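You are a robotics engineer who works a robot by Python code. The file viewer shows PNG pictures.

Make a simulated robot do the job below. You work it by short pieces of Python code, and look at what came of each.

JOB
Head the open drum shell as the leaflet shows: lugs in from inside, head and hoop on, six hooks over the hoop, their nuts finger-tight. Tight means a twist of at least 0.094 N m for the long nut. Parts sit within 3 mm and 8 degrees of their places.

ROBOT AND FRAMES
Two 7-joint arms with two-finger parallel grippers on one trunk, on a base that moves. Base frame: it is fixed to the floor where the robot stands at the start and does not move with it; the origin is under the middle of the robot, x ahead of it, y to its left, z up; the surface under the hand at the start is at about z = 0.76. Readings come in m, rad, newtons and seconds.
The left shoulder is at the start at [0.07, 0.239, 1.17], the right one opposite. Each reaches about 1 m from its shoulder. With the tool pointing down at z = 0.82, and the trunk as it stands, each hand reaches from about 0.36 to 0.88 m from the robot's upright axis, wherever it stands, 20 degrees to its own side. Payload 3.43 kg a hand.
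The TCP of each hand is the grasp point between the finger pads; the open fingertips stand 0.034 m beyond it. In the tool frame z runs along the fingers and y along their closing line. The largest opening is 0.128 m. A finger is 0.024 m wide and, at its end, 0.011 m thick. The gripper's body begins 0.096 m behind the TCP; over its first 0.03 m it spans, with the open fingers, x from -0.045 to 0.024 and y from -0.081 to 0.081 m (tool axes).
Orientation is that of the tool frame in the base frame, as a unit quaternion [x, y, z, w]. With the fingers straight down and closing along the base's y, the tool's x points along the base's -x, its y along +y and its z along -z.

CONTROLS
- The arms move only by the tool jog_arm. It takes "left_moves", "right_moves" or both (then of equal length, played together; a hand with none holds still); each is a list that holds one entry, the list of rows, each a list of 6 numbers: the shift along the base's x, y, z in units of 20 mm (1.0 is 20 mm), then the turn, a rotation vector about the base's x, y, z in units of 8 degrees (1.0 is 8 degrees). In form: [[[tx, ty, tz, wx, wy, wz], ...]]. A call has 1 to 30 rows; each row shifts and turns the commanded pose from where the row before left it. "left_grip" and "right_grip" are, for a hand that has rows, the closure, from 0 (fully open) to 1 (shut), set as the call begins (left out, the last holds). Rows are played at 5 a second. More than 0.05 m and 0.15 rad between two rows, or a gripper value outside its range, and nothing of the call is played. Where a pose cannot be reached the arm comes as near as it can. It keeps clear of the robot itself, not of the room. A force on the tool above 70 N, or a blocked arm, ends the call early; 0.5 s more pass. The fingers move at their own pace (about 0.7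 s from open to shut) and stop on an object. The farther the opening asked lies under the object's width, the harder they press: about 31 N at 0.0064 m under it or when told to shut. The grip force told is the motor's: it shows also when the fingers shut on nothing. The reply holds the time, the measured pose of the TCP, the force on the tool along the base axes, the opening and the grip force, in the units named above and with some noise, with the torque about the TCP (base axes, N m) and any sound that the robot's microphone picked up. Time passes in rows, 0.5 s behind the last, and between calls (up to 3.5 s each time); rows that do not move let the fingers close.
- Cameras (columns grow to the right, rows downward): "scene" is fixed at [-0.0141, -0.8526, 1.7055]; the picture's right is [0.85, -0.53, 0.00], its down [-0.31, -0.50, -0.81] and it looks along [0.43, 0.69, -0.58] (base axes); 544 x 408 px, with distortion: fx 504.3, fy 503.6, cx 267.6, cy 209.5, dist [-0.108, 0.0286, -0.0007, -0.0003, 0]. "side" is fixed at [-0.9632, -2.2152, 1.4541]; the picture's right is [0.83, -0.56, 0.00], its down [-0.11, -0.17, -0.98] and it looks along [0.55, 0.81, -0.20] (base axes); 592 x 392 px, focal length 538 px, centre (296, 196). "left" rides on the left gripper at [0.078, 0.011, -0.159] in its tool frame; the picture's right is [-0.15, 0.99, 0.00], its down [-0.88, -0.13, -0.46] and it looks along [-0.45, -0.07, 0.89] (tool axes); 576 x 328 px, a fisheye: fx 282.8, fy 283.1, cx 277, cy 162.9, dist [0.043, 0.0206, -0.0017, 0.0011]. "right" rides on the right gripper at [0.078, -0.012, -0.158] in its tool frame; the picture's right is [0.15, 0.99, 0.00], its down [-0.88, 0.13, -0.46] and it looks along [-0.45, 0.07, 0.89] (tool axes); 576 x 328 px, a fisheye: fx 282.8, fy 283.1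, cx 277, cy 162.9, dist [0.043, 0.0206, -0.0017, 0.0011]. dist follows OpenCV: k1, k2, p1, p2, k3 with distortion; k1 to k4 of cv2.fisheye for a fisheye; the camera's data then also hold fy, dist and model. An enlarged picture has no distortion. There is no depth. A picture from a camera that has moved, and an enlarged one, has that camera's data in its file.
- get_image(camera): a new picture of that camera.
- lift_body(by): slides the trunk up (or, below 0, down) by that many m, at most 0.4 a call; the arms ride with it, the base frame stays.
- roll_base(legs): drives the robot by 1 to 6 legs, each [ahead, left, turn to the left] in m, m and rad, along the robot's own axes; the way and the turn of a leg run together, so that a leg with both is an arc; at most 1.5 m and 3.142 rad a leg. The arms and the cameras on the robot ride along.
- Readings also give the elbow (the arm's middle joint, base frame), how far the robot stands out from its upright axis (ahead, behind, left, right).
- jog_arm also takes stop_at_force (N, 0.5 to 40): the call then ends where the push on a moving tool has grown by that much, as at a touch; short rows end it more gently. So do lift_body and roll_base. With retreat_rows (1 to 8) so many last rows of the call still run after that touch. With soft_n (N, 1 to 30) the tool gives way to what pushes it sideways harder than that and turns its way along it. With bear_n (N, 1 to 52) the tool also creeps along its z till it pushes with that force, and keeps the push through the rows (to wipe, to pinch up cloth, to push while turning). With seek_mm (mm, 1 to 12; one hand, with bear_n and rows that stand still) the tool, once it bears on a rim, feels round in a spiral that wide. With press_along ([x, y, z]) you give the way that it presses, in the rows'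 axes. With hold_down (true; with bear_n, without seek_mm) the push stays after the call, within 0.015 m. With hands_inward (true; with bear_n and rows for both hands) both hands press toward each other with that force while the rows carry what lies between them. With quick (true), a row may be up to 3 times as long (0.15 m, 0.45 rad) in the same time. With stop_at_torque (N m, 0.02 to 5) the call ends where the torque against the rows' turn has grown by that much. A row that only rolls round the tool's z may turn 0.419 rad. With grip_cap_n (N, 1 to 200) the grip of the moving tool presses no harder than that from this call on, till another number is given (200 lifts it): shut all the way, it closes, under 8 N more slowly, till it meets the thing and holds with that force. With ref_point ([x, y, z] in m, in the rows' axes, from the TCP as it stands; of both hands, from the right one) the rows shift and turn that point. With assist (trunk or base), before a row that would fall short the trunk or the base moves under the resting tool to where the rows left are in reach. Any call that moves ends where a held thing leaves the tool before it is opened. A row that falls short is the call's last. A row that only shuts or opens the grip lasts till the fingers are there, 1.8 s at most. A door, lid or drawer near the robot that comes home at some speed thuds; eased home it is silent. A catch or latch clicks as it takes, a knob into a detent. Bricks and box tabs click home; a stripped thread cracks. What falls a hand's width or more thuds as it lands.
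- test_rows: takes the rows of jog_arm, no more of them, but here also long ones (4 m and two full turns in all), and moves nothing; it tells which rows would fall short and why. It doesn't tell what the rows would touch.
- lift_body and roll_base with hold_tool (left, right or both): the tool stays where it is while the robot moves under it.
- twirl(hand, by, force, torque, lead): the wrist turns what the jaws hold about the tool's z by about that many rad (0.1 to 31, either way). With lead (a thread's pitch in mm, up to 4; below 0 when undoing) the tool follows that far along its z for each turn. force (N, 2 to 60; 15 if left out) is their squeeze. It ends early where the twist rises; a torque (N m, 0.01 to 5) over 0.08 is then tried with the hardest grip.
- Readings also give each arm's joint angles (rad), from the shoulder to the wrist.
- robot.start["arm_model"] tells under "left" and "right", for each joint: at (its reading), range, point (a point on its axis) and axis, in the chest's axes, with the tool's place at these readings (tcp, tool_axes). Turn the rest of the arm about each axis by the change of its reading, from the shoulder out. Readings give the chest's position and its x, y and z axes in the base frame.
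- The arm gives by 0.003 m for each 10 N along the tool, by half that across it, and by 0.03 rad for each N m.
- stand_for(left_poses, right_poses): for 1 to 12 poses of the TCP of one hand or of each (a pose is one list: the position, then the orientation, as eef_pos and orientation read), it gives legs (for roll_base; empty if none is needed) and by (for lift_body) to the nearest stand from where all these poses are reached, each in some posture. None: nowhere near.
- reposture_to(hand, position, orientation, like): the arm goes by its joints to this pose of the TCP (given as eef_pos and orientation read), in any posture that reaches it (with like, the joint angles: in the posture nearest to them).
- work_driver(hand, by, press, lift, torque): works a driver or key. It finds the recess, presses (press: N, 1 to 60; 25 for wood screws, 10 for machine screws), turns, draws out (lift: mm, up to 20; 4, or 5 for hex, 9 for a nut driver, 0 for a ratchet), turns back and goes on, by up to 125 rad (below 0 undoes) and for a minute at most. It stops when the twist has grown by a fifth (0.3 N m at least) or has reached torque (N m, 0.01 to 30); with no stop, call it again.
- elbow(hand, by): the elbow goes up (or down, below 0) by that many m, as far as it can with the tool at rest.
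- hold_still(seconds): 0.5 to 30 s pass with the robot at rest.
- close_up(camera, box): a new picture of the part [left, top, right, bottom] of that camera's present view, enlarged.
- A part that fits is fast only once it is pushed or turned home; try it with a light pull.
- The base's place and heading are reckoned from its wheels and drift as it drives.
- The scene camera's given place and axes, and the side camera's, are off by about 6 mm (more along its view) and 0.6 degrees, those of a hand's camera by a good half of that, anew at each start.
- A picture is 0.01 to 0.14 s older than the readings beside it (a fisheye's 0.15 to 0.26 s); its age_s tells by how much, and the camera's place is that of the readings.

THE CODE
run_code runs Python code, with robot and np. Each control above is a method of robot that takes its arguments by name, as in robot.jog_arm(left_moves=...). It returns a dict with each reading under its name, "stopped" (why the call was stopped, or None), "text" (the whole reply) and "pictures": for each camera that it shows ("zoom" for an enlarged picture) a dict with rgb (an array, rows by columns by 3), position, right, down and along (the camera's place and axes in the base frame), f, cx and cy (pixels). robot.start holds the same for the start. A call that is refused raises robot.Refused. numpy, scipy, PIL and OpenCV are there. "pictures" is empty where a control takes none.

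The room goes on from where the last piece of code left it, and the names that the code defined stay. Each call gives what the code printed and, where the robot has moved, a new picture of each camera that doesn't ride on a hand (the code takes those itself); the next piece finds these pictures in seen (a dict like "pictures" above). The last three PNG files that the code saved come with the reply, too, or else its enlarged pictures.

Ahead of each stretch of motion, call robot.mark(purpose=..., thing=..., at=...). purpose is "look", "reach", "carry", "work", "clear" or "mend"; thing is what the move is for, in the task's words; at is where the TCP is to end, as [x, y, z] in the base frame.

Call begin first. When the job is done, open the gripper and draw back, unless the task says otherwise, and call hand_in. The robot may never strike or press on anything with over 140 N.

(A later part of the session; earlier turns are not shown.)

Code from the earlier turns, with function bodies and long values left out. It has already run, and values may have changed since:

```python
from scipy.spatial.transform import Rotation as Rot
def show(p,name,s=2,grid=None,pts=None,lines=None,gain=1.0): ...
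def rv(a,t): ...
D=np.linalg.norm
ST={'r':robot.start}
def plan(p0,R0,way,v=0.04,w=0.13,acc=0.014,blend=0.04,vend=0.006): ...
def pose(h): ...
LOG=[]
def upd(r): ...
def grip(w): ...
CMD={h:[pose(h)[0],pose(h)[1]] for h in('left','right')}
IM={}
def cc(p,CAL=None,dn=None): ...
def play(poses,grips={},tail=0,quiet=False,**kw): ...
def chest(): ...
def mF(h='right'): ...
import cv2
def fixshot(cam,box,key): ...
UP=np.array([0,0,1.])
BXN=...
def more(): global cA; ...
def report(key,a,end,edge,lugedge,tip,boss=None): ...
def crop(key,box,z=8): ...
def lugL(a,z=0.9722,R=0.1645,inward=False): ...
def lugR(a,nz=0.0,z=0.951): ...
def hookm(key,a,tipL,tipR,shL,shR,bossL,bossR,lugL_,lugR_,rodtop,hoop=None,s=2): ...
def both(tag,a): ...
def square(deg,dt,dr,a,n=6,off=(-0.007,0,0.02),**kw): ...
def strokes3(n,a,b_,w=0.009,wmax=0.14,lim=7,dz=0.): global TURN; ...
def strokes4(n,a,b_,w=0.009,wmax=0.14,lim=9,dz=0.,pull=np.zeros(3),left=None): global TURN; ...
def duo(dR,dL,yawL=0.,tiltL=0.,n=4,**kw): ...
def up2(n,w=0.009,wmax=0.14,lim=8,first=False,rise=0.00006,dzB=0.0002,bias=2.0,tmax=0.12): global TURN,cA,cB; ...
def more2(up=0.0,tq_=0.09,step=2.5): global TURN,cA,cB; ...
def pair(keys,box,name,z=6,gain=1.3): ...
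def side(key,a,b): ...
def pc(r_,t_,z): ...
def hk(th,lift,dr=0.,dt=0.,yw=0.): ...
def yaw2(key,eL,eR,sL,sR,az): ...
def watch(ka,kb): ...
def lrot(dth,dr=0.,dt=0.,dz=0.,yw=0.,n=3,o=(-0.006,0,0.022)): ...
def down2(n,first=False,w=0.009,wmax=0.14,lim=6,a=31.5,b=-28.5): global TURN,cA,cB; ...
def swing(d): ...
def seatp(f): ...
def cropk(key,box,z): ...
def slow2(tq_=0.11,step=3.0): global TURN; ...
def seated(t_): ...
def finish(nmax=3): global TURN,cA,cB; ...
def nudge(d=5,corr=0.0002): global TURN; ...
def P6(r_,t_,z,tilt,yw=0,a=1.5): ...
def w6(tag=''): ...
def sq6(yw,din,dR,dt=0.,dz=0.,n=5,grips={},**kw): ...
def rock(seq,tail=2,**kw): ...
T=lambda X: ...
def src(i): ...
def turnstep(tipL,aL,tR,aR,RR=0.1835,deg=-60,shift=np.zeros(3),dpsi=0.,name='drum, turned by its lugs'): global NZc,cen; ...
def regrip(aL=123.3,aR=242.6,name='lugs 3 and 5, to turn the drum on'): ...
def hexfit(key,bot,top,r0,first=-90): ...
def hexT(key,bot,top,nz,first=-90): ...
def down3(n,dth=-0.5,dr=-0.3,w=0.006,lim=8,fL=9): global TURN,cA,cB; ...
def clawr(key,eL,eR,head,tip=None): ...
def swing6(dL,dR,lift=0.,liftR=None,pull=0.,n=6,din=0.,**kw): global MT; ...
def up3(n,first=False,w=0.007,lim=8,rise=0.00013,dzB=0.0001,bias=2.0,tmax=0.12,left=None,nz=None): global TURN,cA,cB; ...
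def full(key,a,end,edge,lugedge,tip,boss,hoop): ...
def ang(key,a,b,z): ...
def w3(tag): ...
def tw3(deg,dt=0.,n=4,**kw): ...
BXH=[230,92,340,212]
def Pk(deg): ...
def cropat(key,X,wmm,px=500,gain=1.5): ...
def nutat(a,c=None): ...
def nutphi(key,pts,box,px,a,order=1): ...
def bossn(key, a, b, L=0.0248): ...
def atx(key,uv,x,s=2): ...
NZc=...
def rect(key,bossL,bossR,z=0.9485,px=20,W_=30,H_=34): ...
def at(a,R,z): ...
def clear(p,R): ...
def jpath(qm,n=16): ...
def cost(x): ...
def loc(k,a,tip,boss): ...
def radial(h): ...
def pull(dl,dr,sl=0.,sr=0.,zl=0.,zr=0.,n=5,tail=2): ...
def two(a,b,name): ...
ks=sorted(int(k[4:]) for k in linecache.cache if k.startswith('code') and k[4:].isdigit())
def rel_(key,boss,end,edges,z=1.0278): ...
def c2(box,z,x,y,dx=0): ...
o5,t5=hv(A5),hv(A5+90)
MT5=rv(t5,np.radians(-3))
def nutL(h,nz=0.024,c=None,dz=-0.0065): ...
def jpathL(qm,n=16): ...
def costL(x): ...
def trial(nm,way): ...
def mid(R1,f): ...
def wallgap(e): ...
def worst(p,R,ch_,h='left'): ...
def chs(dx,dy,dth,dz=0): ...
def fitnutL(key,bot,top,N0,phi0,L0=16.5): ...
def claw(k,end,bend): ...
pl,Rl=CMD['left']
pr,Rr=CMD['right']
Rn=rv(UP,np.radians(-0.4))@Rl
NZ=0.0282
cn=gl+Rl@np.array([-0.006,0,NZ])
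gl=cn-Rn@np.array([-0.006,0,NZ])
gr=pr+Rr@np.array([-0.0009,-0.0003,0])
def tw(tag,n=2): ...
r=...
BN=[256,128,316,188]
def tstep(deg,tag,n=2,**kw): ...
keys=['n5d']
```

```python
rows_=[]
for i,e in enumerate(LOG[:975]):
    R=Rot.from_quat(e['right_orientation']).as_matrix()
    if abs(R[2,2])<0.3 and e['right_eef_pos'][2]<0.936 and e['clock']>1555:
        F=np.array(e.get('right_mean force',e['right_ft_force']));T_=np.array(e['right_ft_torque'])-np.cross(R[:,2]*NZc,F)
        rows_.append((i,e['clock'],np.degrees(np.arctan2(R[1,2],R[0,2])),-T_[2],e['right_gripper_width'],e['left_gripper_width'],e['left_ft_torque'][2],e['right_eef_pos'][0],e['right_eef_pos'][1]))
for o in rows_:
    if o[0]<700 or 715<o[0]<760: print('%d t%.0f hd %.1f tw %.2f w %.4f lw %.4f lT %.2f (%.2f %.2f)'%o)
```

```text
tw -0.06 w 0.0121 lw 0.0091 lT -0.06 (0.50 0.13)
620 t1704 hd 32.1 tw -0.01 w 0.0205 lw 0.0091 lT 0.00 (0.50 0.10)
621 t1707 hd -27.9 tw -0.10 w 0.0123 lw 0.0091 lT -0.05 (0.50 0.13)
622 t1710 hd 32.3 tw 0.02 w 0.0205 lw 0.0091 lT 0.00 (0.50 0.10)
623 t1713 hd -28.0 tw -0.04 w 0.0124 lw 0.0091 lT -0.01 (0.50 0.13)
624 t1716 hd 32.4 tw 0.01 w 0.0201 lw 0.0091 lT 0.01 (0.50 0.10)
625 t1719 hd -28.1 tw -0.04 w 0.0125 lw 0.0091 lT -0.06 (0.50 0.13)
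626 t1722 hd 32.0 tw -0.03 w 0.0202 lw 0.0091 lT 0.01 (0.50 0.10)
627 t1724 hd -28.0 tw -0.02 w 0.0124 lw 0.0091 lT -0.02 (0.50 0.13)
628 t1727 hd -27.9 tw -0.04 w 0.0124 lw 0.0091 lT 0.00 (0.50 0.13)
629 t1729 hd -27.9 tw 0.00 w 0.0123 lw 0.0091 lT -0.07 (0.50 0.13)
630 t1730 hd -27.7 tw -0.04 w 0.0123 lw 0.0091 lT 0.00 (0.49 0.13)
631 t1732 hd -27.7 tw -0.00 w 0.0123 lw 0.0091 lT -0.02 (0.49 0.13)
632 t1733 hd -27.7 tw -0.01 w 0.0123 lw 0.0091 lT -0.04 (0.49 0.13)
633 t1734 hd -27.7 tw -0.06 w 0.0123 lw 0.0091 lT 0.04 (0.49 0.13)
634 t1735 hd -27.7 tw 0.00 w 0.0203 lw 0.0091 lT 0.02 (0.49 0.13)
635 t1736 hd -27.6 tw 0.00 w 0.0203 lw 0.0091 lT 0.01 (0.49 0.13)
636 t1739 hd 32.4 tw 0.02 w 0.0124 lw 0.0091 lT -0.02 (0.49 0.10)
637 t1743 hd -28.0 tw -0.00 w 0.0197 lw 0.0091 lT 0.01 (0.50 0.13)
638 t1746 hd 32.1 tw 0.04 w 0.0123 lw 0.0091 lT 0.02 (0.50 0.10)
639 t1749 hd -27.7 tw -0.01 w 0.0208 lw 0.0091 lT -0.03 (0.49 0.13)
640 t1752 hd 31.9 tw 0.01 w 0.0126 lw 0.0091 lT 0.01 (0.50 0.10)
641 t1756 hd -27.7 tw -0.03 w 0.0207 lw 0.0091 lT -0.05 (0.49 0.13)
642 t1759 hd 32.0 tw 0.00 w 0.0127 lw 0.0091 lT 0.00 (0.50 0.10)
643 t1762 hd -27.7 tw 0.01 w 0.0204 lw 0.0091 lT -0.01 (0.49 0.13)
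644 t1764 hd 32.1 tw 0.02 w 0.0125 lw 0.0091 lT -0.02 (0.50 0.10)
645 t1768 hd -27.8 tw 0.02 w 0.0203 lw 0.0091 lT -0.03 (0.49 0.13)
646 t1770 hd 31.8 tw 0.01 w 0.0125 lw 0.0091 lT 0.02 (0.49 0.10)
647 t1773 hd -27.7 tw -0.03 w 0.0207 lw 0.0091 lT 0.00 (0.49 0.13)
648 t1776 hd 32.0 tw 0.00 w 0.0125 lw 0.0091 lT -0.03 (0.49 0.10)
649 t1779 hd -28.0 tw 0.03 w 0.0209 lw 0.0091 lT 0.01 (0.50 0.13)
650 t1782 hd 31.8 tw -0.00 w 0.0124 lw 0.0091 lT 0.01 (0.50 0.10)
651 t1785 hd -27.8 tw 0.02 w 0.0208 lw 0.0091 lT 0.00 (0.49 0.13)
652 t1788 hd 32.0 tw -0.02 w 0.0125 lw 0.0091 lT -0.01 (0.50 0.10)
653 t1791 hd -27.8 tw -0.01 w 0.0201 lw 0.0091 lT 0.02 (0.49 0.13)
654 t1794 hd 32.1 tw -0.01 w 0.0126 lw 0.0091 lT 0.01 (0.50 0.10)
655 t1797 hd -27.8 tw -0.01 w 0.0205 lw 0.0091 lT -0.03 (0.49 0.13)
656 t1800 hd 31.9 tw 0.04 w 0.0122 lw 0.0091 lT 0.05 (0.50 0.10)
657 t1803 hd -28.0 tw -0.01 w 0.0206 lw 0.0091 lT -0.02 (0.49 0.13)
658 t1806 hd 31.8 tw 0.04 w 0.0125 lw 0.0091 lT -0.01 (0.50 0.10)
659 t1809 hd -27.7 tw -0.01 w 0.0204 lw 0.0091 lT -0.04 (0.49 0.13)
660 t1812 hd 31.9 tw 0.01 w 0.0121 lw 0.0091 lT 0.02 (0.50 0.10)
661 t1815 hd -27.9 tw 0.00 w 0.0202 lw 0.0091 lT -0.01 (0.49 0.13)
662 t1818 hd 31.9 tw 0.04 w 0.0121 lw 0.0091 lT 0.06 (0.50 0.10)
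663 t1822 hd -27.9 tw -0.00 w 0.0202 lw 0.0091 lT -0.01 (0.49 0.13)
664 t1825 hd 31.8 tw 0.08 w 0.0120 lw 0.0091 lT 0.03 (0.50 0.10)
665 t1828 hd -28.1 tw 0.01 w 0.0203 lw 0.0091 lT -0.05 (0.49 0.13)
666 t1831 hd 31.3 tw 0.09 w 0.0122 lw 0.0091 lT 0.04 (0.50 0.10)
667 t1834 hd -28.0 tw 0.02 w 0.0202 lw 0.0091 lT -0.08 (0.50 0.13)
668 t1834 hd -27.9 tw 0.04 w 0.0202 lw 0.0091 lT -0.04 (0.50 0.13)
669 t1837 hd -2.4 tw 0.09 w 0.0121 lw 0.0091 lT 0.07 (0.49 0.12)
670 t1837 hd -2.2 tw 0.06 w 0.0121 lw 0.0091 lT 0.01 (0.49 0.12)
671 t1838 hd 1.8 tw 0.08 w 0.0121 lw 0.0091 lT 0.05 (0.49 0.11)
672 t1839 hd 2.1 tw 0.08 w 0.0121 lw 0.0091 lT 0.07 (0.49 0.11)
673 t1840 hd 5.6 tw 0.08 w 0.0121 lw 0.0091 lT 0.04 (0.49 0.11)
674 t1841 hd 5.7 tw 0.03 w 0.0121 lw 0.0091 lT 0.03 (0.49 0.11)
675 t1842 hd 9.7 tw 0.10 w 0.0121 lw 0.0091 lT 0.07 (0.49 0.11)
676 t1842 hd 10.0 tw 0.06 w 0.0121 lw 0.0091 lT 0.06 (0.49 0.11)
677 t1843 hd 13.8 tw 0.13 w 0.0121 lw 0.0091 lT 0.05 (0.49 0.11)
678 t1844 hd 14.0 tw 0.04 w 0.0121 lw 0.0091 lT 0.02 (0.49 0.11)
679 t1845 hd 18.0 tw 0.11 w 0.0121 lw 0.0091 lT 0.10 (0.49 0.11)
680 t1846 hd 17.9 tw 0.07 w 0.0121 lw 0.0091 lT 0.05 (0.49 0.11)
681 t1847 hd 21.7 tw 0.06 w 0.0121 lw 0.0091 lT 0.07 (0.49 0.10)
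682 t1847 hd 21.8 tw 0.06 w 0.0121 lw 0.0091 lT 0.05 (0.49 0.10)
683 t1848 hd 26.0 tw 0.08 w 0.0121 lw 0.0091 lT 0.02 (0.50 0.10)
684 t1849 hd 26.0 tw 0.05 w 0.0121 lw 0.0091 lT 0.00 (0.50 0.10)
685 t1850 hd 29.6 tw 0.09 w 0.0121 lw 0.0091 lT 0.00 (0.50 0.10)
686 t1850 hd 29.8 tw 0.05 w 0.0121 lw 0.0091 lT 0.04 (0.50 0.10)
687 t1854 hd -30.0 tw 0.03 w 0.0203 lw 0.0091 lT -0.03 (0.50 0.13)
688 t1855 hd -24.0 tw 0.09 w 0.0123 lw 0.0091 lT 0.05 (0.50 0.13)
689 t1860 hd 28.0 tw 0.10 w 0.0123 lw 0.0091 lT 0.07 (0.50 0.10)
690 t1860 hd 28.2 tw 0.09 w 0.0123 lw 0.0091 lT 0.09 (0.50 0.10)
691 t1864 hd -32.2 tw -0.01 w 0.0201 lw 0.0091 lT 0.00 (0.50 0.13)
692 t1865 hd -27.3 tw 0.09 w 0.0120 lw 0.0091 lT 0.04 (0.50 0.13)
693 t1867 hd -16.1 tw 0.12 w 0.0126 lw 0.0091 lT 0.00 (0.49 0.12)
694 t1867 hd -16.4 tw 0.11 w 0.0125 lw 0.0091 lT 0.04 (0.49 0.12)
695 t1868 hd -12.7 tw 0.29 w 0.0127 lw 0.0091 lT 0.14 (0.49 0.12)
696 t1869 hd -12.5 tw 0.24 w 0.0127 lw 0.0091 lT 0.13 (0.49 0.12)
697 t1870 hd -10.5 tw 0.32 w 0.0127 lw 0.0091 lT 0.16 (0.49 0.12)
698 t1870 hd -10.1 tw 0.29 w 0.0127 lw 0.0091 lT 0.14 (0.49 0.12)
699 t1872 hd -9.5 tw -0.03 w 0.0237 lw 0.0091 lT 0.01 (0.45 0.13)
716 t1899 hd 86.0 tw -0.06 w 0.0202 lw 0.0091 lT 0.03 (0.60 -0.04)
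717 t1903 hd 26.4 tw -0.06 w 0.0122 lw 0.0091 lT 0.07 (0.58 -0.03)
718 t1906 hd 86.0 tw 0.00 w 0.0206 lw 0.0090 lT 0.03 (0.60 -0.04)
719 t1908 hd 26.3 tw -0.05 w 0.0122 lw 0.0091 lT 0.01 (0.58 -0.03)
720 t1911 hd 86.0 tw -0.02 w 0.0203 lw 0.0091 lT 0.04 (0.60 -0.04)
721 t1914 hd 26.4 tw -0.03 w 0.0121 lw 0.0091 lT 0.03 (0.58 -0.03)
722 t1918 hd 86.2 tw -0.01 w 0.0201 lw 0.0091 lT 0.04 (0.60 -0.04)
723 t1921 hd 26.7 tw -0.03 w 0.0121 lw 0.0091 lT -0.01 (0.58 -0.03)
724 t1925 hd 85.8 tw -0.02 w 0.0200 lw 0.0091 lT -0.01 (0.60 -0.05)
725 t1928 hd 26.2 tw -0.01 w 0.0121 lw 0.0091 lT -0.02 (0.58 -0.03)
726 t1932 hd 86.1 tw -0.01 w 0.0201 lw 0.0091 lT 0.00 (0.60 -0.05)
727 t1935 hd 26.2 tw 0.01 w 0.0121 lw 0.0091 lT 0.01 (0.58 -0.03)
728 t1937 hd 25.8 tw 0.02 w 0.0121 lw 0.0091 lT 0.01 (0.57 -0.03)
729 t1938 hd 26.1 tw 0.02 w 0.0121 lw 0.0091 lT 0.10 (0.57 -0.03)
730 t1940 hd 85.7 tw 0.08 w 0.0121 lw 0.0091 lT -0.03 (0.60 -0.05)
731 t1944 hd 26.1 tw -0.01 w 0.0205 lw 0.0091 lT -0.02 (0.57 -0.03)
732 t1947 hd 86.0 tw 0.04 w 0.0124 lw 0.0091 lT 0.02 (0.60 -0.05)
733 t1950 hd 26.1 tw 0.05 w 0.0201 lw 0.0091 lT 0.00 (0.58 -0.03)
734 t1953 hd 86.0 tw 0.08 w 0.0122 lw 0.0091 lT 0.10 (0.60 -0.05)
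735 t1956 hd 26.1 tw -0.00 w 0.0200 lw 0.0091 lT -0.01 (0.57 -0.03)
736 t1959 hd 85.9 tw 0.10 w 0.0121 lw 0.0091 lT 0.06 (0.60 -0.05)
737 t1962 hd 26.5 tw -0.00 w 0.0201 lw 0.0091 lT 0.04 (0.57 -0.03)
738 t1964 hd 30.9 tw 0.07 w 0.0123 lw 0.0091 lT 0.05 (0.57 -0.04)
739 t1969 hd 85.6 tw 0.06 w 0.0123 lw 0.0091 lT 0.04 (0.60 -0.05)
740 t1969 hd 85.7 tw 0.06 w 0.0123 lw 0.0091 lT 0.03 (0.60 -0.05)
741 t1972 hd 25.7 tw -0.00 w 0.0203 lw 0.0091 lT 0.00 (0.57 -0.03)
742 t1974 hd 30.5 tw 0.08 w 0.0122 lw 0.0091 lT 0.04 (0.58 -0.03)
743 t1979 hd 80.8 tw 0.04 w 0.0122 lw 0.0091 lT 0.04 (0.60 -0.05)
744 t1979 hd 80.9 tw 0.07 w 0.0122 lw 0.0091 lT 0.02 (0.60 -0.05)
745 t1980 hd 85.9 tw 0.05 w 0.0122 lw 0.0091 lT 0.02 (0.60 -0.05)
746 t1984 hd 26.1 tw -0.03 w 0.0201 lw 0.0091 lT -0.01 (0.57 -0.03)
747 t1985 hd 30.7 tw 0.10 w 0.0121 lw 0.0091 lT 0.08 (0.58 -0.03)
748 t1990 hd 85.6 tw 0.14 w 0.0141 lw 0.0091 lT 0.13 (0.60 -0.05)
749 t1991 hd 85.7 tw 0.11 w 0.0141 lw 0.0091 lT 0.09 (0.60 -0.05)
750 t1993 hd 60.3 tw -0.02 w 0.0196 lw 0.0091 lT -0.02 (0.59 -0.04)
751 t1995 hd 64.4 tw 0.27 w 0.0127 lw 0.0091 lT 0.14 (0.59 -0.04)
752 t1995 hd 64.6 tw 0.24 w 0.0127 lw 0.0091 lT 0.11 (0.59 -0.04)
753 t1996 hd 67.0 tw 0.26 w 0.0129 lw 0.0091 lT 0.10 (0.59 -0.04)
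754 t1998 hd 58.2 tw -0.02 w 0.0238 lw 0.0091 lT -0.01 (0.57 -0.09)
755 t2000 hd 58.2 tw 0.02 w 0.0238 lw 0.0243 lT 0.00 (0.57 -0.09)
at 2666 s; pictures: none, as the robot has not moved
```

```python
for o in rows_:
    if (596<o[0]<620 or 700<o[0]<718 or 886<o[0]<900) : print('%d t%.0f hd %.1f tw %.2f w %.4f lw %.4f lT %.2f'%o[:7])
print(LOG[-1]['text'][-900:])
```

```text
597 t1634 hd -27.9 tw -0.03 w 0.0123 lw 0.0091 lT -0.01
598 t1638 hd 32.1 tw -0.02 w 0.0203 lw 0.0091 lT 0.03
599 t1641 hd -28.0 tw -0.02 w 0.0125 lw 0.0091 lT -0.01
600 t1644 hd 31.8 tw 0.03 w 0.0204 lw 0.0091 lT -0.03
601 t1647 hd -28.2 tw -0.05 w 0.0125 lw 0.0091 lT -0.02
602 t1650 hd 32.2 tw 0.04 w 0.0204 lw 0.0091 lT 0.00
603 t1653 hd -28.3 tw -0.03 w 0.0124 lw 0.0091 lT -0.02
604 t1656 hd 32.1 tw -0.01 w 0.0203 lw 0.0091 lT 0.03
605 t1659 hd -28.3 tw -0.01 w 0.0126 lw 0.0091 lT -0.02
606 t1662 hd 32.0 tw -0.00 w 0.0207 lw 0.0091 lT 0.03
607 t1665 hd -27.9 tw 0.00 w 0.0123 lw 0.0091 lT -0.02
608 t1668 hd 32.1 tw -0.02 w 0.0206 lw 0.0091 lT 0.00
609 t1671 hd -28.1 tw 0.02 w 0.0125 lw 0.0091 lT -0.05
610 t1674 hd 32.1 tw -0.01 w 0.0205 lw 0.0091 lT 0.01
611 t1677 hd -27.8 tw -0.06 w 0.0125 lw 0.0091 lT -0.03
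612 t1680 hd 31.9 tw -0.01 w 0.0206 lw 0.0091 lT 0.06
613 t1683 hd -27.9 tw -0.02 w 0.0125 lw 0.0091 lT -0.06
614 t1686 hd 32.1 tw 0.02 w 0.0205 lw 0.0091 lT -0.05
615 t1689 hd -27.9 tw -0.05 w 0.0121 lw 0.0091 lT -0.07
616 t1692 hd 32.0 tw -0.01 w 0.0203 lw 0.0091 lT 0.06
617 t1695 hd -27.9 tw -0.05 w 0.0123 lw 0.0091 lT -0.01
618 t1698 hd 32.0 tw 0.00 w 0.0205 lw 0.0091 lT -0.01
619 t1701 hd -27.7 tw -0.06 w 0.0121 lw 0.0091 lT -0.06
707 t1887 hd 68.9 tw -0.03 w 0.0247 lw 0.0095 lT 0.03
708 t1888 hd 66.1 tw 0.00 w 0.0206 lw 0.0095 lT 0.01
709 t1889 hd 66.2 tw -0.00 w 0.0206 lw 0.0095 lT 0.01
710 t1890 hd 66.2 tw 0.03 w 0.0120 lw 0.0095 lT 0.03
711 t1890 hd 64.0 tw -0.05 w 0.0120 lw 0.0095 lT 0.03
712 t1891 hd 61.5 tw 0.00 w 0.0120 lw 0.0095 lT 0.00
713 t1892 hd 58.8 tw -0.08 w 0.0120 lw 0.0095 lT 0.02
714 t1893 hd 55.8 tw 0.01 w 0.0120 lw 0.0095 lT 0.02
715 t1895 hd 26.6 tw -0.11 w 0.0120 lw 0.0095 lT 0.01
716 t1899 hd 86.0 tw -0.06 w 0.0202 lw 0.0091 lT 0.03
717 t1903 hd 26.4 tw -0.06 w 0.0122 lw 0.0091 lT 0.07
887 t2352 hd 39.1 tw 0.00 w 0.0226 lw 0.0207 lT 0.01
888 t2353 hd 39.0 tw 0.03 w 0.0122 lw 0.0092 lT -0.02
889 t2355 hd 26.8 tw -0.59 w 0.0125 lw 0.0089 lT -0.08
890 t2358 hd 86.1 tw -0.03 w 0.0205 lw 0.0089 lT 0.08
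891 t2359 hd 86.1 tw 0.02 w 0.0205 lw 0.0089 lT 0.09
892 t2361 hd 76.8 tw -0.26 w 0.0127 lw 0.0089 lT -0.02
893 t2363 hd 64.8 tw -0.24 w 0.0127 lw 0.0089 lT -0.04
894 t2364 hd 64.8 tw 0.00 w 0.0171 lw 0.0089 lT 0.02
895 t2366 hd 26.3 tw -0.09 w 0.0132 lw 0.0089 lT -0.02
896 t2369 hd 86.2 tw -0.04 w 0.0201 lw 0.0089 lT 0.01
897 t2372 hd 26.3 tw -0.10 w 0.0124 lw 0.0089 lT -0.08
898 t2376 hd 86.4 tw -0.04 w 0.0205 lw 0.0089 lT 0.02
899 t2378 hd 26.3 tw -0.08 w 0.0120 lw 0.0089 lT -0.05
_force: [0.4, 0.8, 1.7]
left_mean force: [0.4, 0.76, 0.99]
left_ft_torque: [-0.17, 0.14, -0.25]
left_gripper_width: 0.0121
left_gripper_force: 30.8
left_joint angles: [0.208, 0.538, -0.522, 1.936, 0.555, -0.281, 0.002]
left_elbow: [0.0163, 0.4253, 0.8834]
right_eef_pos: [0.5904, 0.2615, 1.036]
right_orientation: [0.871, -0.491, 0.001, 0.002]
right_ft_force: [0.8, -3.2, 0.3]
right_mean force: [1.0, -3.42, 0.59]
right_ft_torque: [-0.04, -0.11, 0.21]
right_gripper_width: 0.0091
right_gripper_force: 31.2
right_joint angles: [1.768, -0.068, -1.854, 1.103, -1.262, 1.405, 2.459]
right_elbow: [0.5082, -0.0666, 1.3217]
trunk travel left (down, up): [-0.727, 0.213]
robot x, y, heading: [-0.0088, -0.0465, 0.317]
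stands out: [0.737, 0.299, 0.53, 0.302]
chest position: [-0.0062, -0.0455, 1.2476]
chest axes: [[0.9504, 0.3111, -0.0038], [-0.3111, 0.9504, -0.0009], [0.0034, 0.0021, 1.0]]
stops so far: 3
at 2666 s; pictures: none, as the robot has not moved
```

```python
keys=['n5e4','n5e6']
for i in range(1,5):
    t_=tstep(-1.5,'f%d'%i);keys.append('n5f%d'%i)
    if t_<-0.10: break
def nutlag(k,ref='n5e3'):
    def m(box):
        A=np.asarray(IM[ref]['rgb']).astype(np.float32).mean(2);B=np.asarray(IM[k]['rgb']).astype(np.float32).mean(2)
        gA=cv2.Sobel(cv2.GaussianBlur(A,(0,0),1.2),cv2.CV_32F,1,0);gB=cv2.Sobel(cv2.GaussianBlur(B,(0,0),1.2),cv2.CV_32F,1,0)
        T=gA[box[1]:box[3],box[0]:box[2]];S=gB[box[1]-3:box[3]+3,box[0]-20:box[2]+20];C=cv2.matchTemplate(S,T,cv2.TM_CCOEFF_NORMED);j,i=np.unravel_index(np.argmax(C),C.shape)
        return i-20+(0.5*(C[j,i-1]-C[j,i+1])/(C[j,i-1]-2*C[j,i]+C[j,i+1]) if 0<i<C.shape[1]-1 else 0)
    return round(float(m((240,255,285,305))),1),round(float(m((255,355,305,430))),1)
for k in ['n5d']+['n5e%d'%i for i in range(1,7)]+keys[2:]: print(k,'nut corner, lug corner px',nutlag(k))
pair(keys,[170,120,420,450],'a.png',z=1,gain=1.5)
```

```text
f1 hd -19.3 twist -0.014 F o -0.2 t 0.9 z 0.9 w 0.0121 | right Tz -0.028 F o -2.7 t 0.1 z 0.1 w 0.0091
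f2 hd -20.7 twist -0.034 F o -0.7 t 1.2 z 0.2 w 0.0121 | right Tz -0.063 F o -2.6 t 0.6 z 0.5 w 0.0091
f3 hd -22.1 twist -0.040 F o -0.2 t -0.5 z 0.8 w 0.0123 | right Tz -0.016 F o -2.7 t 1.0 z 0.3 w 0.0091
f4 hd -23.8 twist -0.047 F o 0.7 t -1.6 z 0.6 w 0.0123 | right Tz -0.053 F o -2.8 t 0.9 z 0.3 w 0.0091
n5d nut corner, lug corner px (-0.1, -17.7)
n5e1 nut corner, lug corner px (0.1, -11.2)
n5e2 nut corner, lug corner px (-0.0, -6.0)
n5e3 nut corner, lug corner px (0.0, -0.0)
n5e4 nut corner, lug corner px (0.0, 5.0)
n5e5 nut corner, lug corner px (1.0, 8.8)
n5e6 nut corner, lug corner px (3.0, 12.8)
n5f1 nut corner, lug corner px (2.0, 10.0)
n5f2 nut corner, lug corner px (2.0, 6.3)
n5f3 nut corner, lug corner px (1.0, 3.1)
n5f4 nut corner, lug corner px (1.0, -1.0)
at 2672 s; pictures: scene, side, a.png
```

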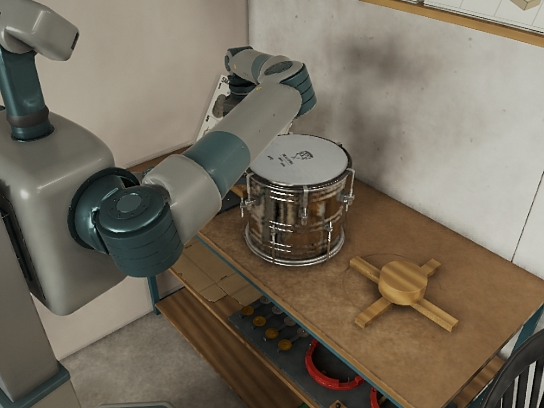

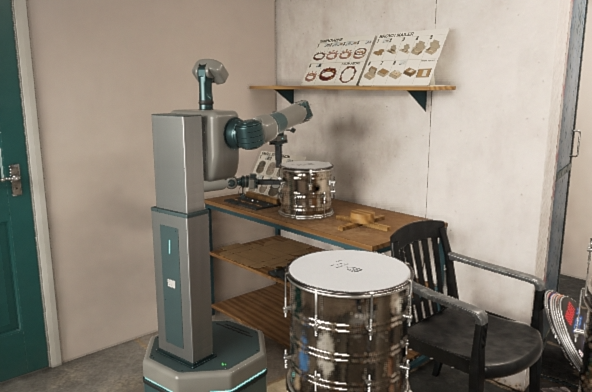

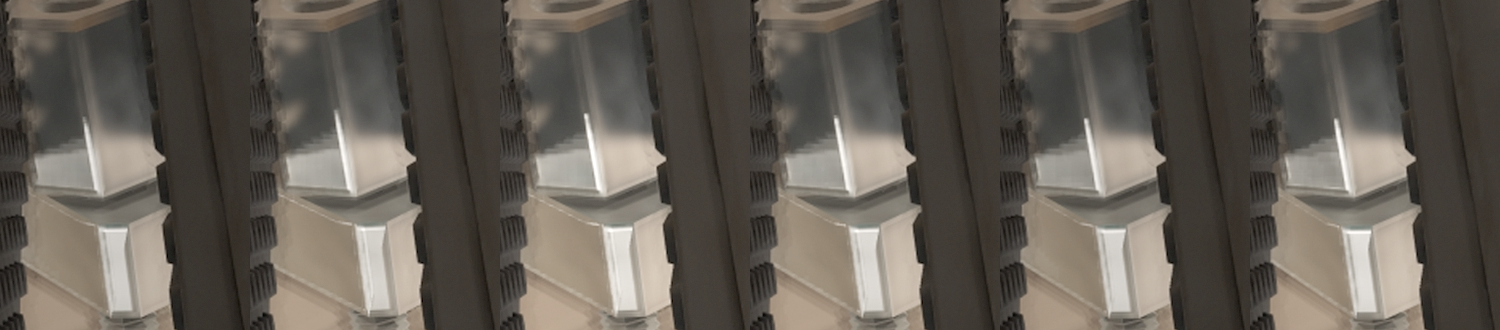

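```python
tstep(4.0,'g1',n=4);tstep(2.0,'g2',n=3)
t_=tstep(-1.1,'g3');keys=['n5g1','n5g2','n5g3']
for i in range(4,9):
    t_=tstep(-0.3,'g%d'%i,n=1);keys.append('n5g%d'%i)
    if t_<-0.09: break
for k in keys: print(k,'nut corner, lug corner px',nutlag(k))
```

```text
g1 hd -20.1 twist 0.058 F o 0.5 t 0.7 z -0.2 w 0.0123 | right Tz 0.083 F o -2.8 t 0.7 z 0.5 w 0.0091
g2 hd -18.2 twist 0.257 F o 0.9 t -0.5 z 0.0 w 0.0124 | right Tz 0.225 F o -3.3 t 1.6 z 1.0 w 0.0091
g3 hd -18.8 twist 0.007 F o -0.0 t 1.2 z -0.1 w 0.0124 | right Tz 0.058 F o -2.8 t 1.0 z 0.8 w 0.0091
g4 hd -19.4 twist 0.031 F o -0.4 t 1.4 z 0.0 w 0.0124 | right Tz 0.019 F o -3.0 t 0.7 z 0.7 w 0.0091
g5 hd -19.3 twist 0.045 F o -0.0 t 1.1 z 0.1 w 0.0124 | right Tz 0.009 F o -3.1 t 0.5 z 0.3 w 0.0091
g6 hd -19.8 twist -0.006 F o -0.1 t 1.5 z -0.0 w 0.0124 | right Tz -0.020 F o -2.7 t 0.8 z 0.7 w 0.0091
g7 hd -19.8 twist 0.011 F o 1.4 t 2.3 z 0.1 w 0.0124 | right Tz -0.015 F o -3.2 t 0.3 z 0.4 w 0.0091
g8 hd -20.3 twist -0.003 F o 1.9 t 2.4 z -0.2 w 0.0124 | right Tz 0.014 F o -3.1 t -0.3 z 0.9 w 0.0091
n5g1 nut corner, lug corner px (1.1, 8.9)
n5g2 nut corner, lug corner px (3.1, 12.0)
n5g3 nut corner, lug corner px (2.9, 10.1)
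n5g4 nut corner, lug corner px (2.0, 9.1)
n5g5 nut corner, lug corner px (2.0, 9.0)
n5g6 nut corner, lug corner px (2.0, 7.2)
n5g7 nut corner, lug corner px (2.0, 7.2)
n5g8 nut corner, lug corner px (1.9, 6.0)
at 2683 s; pictures: scene, side, 3655_zoom.png, 3659_zoom.png, 3661_zoom.png
```

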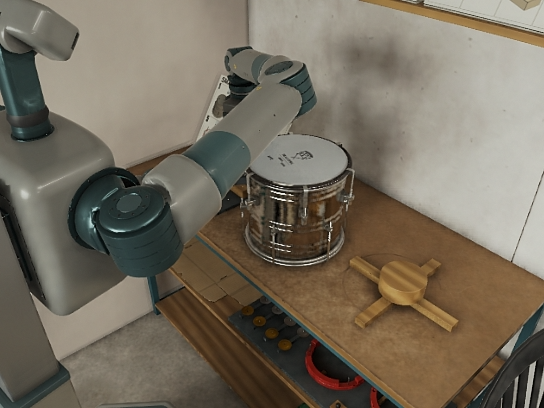

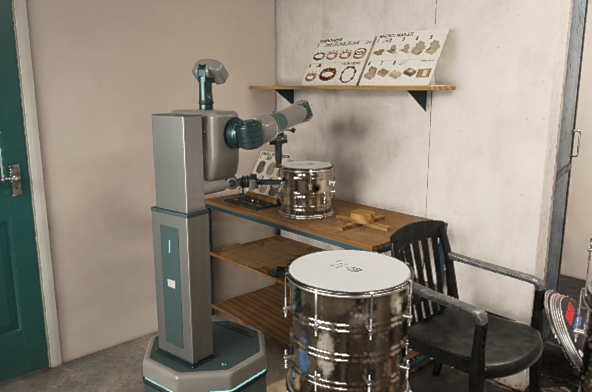

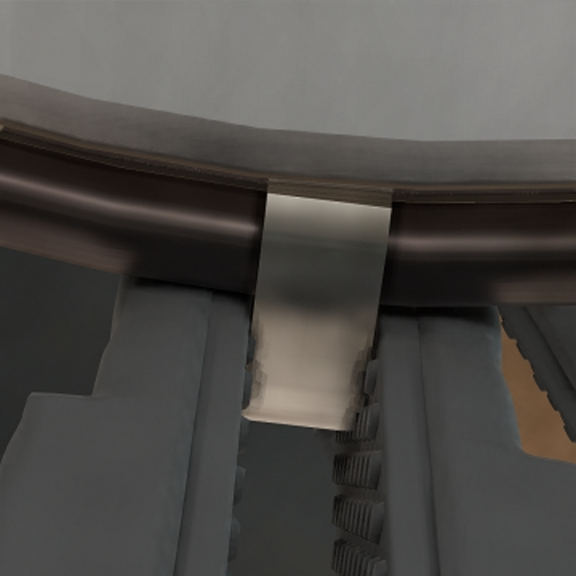

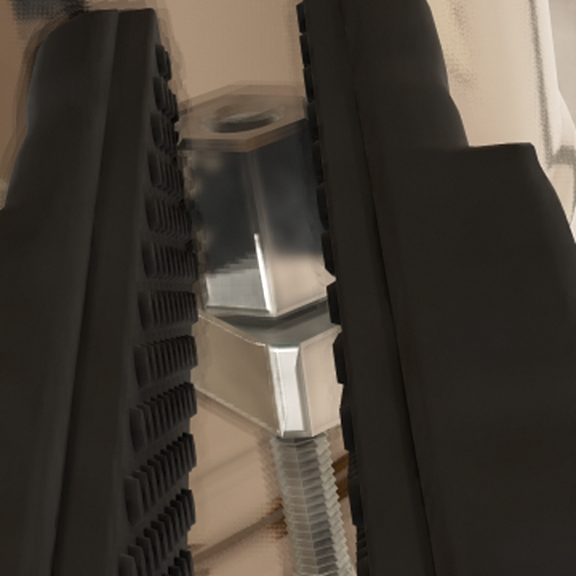

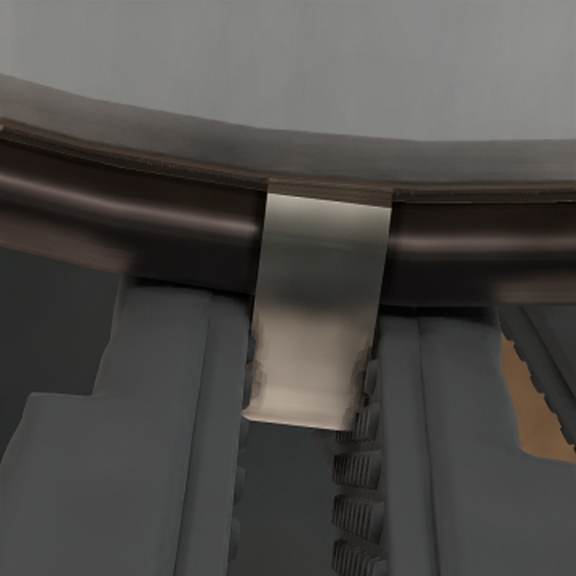

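```python
def clawang(k):
    a=np.asarray(IM[k]['rgb']).astype(np.float32).mean(2);a=cv2.GaussianBlur(a,(0,0),1.0);xs=np.arange(280,382,4);ys=[]
    for x in xs:
        y0=int(193+(x-268)*0.12);c=a[y0-8:y0+9,x-1:x+2].mean(1);g=np.diff(c);i=np.argmax(g);w=np.maximum(g[max(0,i-2):i+3],0);ys.append(y0-8+(np.arange(max(0,i-2),max(0,i-2)+len(w))*w).sum()/w.sum())
    p=np.polyfit(xs,ys,1);return round(float(np.degrees(np.arctan(p[0]))),2),round(float(np.polyval(p,330)),1)
for k in ['h5e%d'%i for i in range(7)]+['h5f%d'%i for i in range(1,5)]+['h5g%d'%i for i in range(1,9)]: print(k,clawang(k),end=' | ')
print()
for i in list(range(590,598))+list(range(710,716))+[889,892,893]: print(i,LOG[i]['clock'],LOG[i]['stopped'],[l for l in LOG[i]['text'].split('\n') if 'sound' in l or 'heard' in l])
snd=[(i,e['clock'],l) for i,e in enumerate(LOG) for l in e['text'].split('\n') if any(w in l for w in('click','crack','thud','sound','heard'))];print(snd[:40])
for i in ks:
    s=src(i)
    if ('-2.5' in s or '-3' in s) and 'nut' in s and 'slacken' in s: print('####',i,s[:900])
```

```text
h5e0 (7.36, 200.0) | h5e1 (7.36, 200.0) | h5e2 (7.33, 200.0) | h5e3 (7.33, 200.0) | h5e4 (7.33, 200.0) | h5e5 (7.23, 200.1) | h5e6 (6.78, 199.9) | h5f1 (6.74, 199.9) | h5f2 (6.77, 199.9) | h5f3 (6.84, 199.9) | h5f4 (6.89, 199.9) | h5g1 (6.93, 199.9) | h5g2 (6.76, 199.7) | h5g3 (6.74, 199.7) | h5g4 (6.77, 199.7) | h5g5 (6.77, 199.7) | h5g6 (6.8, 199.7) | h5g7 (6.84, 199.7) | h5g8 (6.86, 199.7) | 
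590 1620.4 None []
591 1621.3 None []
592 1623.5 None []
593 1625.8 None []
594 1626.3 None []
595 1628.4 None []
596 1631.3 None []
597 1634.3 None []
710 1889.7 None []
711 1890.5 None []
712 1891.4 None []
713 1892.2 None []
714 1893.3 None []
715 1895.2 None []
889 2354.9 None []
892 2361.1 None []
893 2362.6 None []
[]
at 2683 s; pictures: none, as the robot has not moved
```

```python
p,R=CMD['left'];c=p+R@np.array([-0.006,0,NZ]);ax=MT5@UP
P=[(c-(rv(ax,np.radians(-a))@R)@np.array([-0.006,0,NZ]),rv(ax,np.radians(-a))@R) for a in np.arange(1,15)*1.0]
print('gap',min(worst(*x,chest())[0] for x in P[::4]))
r=play({'left':P},quiet=True,tail=1,stop_at_torque=0.10);print(r['stopped'],r['left_elbow']);tw('back',1)
fixshot('left',BN,'n5h');print(nutlag('n5h'));pair(['n5d','n5h'],[100,60,480,480],'a.png',z=1,gain=1.5)
```

```text
gap 0.12955457208329269
None [0.0825, 0.5545, 1.0275]
back hd -34.2 twist -0.024 F o 0.4 t -0.2 z -0.5 w 0.0123 | right Tz -0.098 F o -2.3 t -1.7 z 0.5 w 0.0091
(-1.0, -2.3)
at 2689 s; pictures: scene, side, a.png
```

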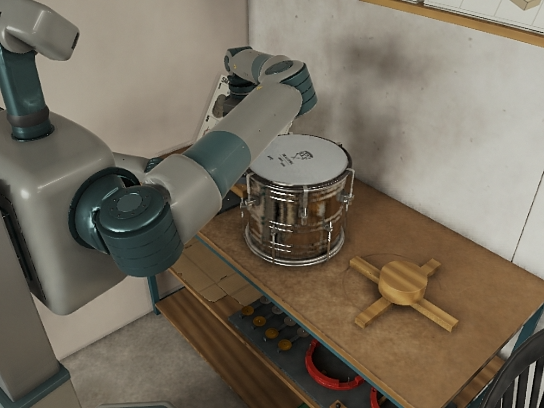

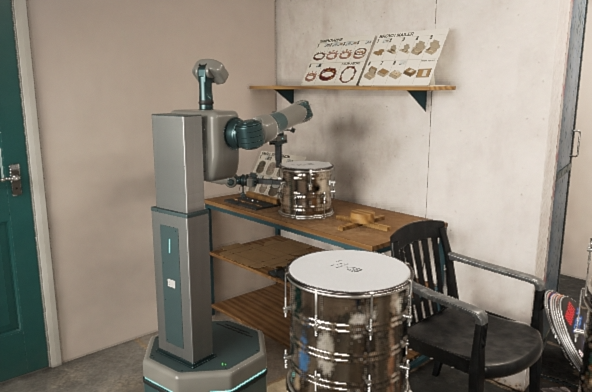

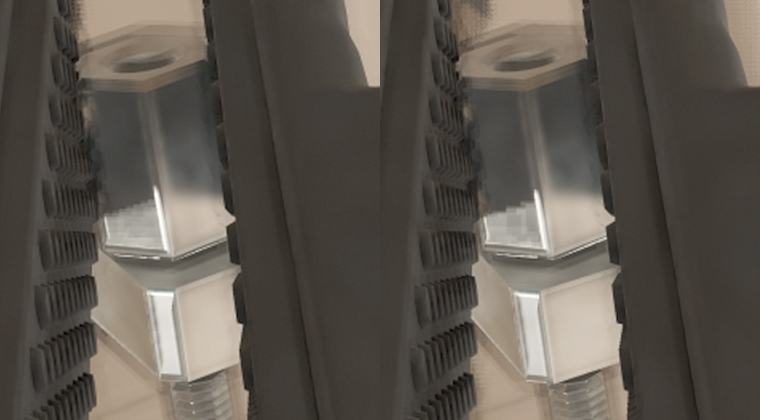

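```python
robot.mark(purpose='mend',thing='nut of hook 5 (tighten)',at=list(map(float,CMD['left'][0])))
p,R=CMD['left'];c=p+R@np.array([-0.006,0,NZ]);ax=MT5@UP
P=[(c-(rv(ax,np.radians(a))@R)@np.array([-0.006,0,NZ]),rv(ax,np.radians(a))@R) for a in (2,5,8,11,13,14.5,15.5,16.2,16.8)]
r=play({'left':P},quiet=True,tail=2);t_=tw('home',1);fixshot('left',BN,'n5i');fixshot('right',[240,105,300,165],'h5i')
if t_<0.2: t_=tstep(1.2,'i')
if t_>0.2:
    r=play({'left':[tuple(CMD['left'])]*2},{'left':grip(0.018)},quiet=True,tail=1)
    fixshot('left',BN,'n5j');fixshot('right',[240,105,300,165],'h5j');print(mF('left'),mF('right'),ST['r']['right_ft_torque'])
    for k in('i','j'): print(k,nutlag('n5'+k),clawang('h5'+k))
    pair(['n5i','n5j'],[100,60,480,480],'a.png',z=2,gain=1.5)
```

```text
home hd -18.5 twist 0.350 F o 2.3 t 3.6 z 0.1 w 0.0125 | right Tz 0.212 F o -2.5 t -1.5 z 0.3 w 0.0091
[-0.47  3.04 -1.03] [ 1.39 -2.82  0.71] [-0.03, -0.06, -0.02]
i (3.0, 13.7) (6.85, 199.4)
j (-20.0, -12.0) (6.9, 199.3)
at 2693 s; pictures: scene, side, a.png
```

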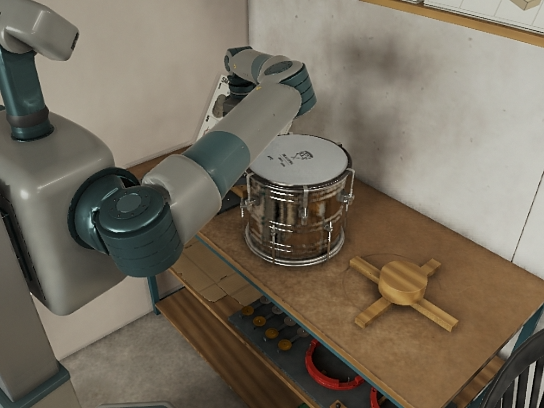

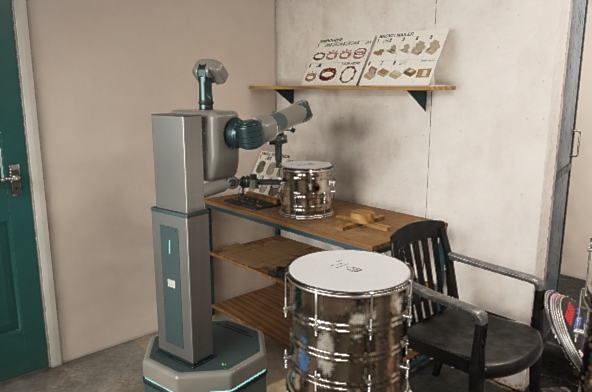

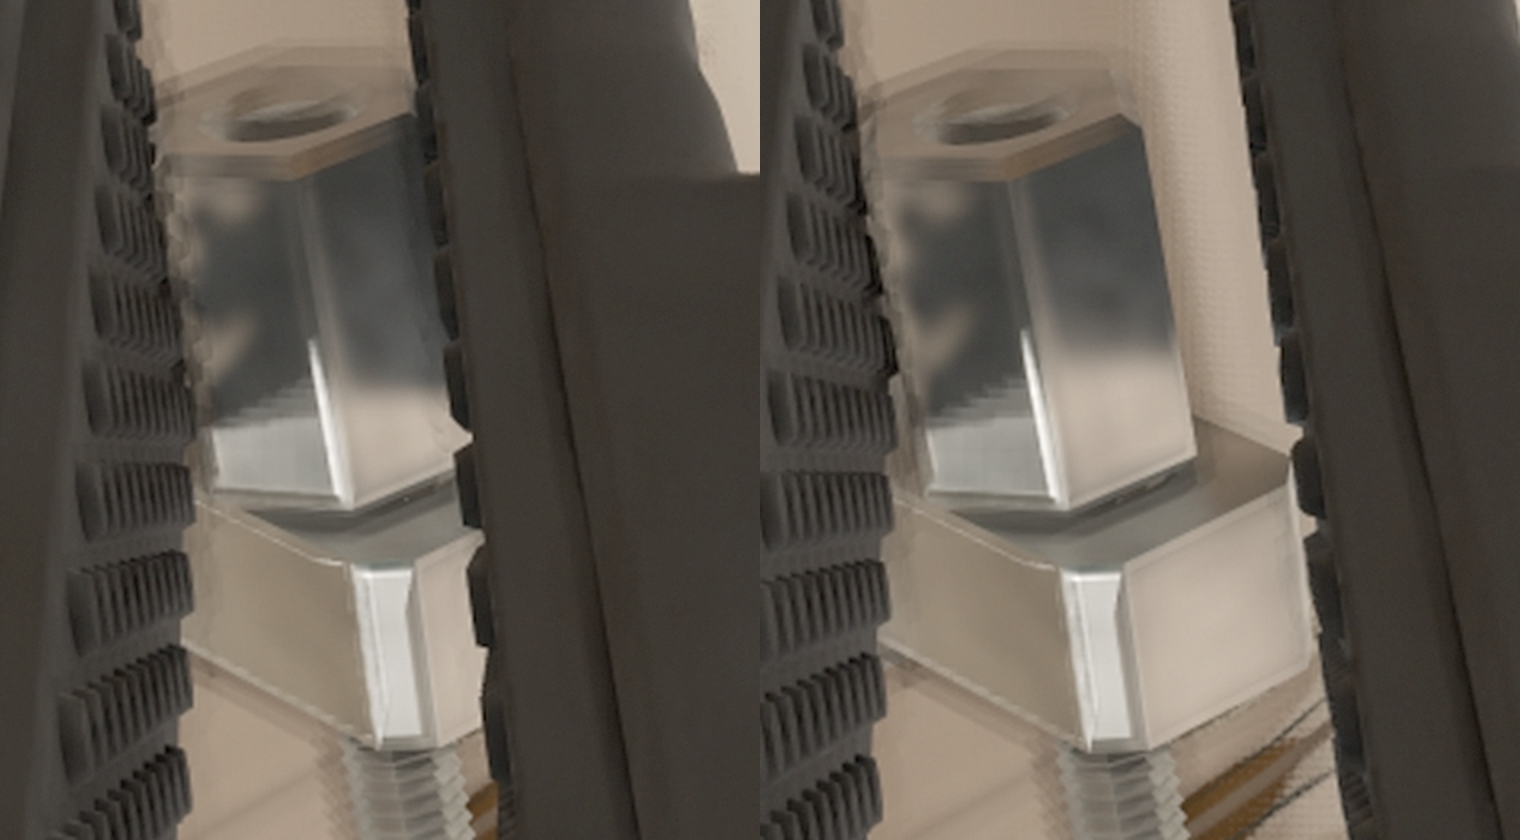

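```python
pl,Rl=CMD['left'];pr,Rr=CMD['right']
robot.mark(purpose='clear',thing='nut and hook 5',at=list(map(float,pl-Rl[:,2]*0.035)))
Rb=rv(UP,np.radians(-3))@Rl
r=play({'left':plan(pl,Rl,[(pl-Rl[:,2]*0.030,Rl)],v=0.01)},tail=1)
fixshot('left',BN,'n5k');fixshot('right',[240,105,300,165],'h5k')
r=play({'right':[tuple(CMD['right'])]*2},{'right':grip(0.026)},tail=1)
fixshot('left',BN,'n5l');fixshot('right',[240,105,300,165],'h5l')
print(clawang('h5k'),clawang('h5l'))
pair(['n5k','n5l'],[100,0,480,420],'a.png',z=2,gain=1.5);pair(['h5k','h5l'],[60,60,460,520],'b.png',z=1,gain=1.4)
```

```text
l t 2694.4 p [0.5385 0.2755 0.9246] psi -52.8 F [-0.3, -0.7, 0.3] T [0.01, 0.01, -0.01] w 0.0184 0.0 err [ 0.7 -1.7  0.4] [-0.1  0.2  0.1] rows 5
  >> stops so far: 3
r t 2695.6 p [0.5899 0.2606 1.0356] psi 120.8 F [0.25, -0.52, -0.17] T [-0.02, 0.02, -0.01] w 0.0263 0.0 err [-1.2 -2.  -0.4] [-0.5  0.1 -0.1] rows 3
  >> stops so far: 3
(6.93, 199.3) (6.99, 192.7)
at 2696 s; pictures: scene, side, a.png, b.png
```

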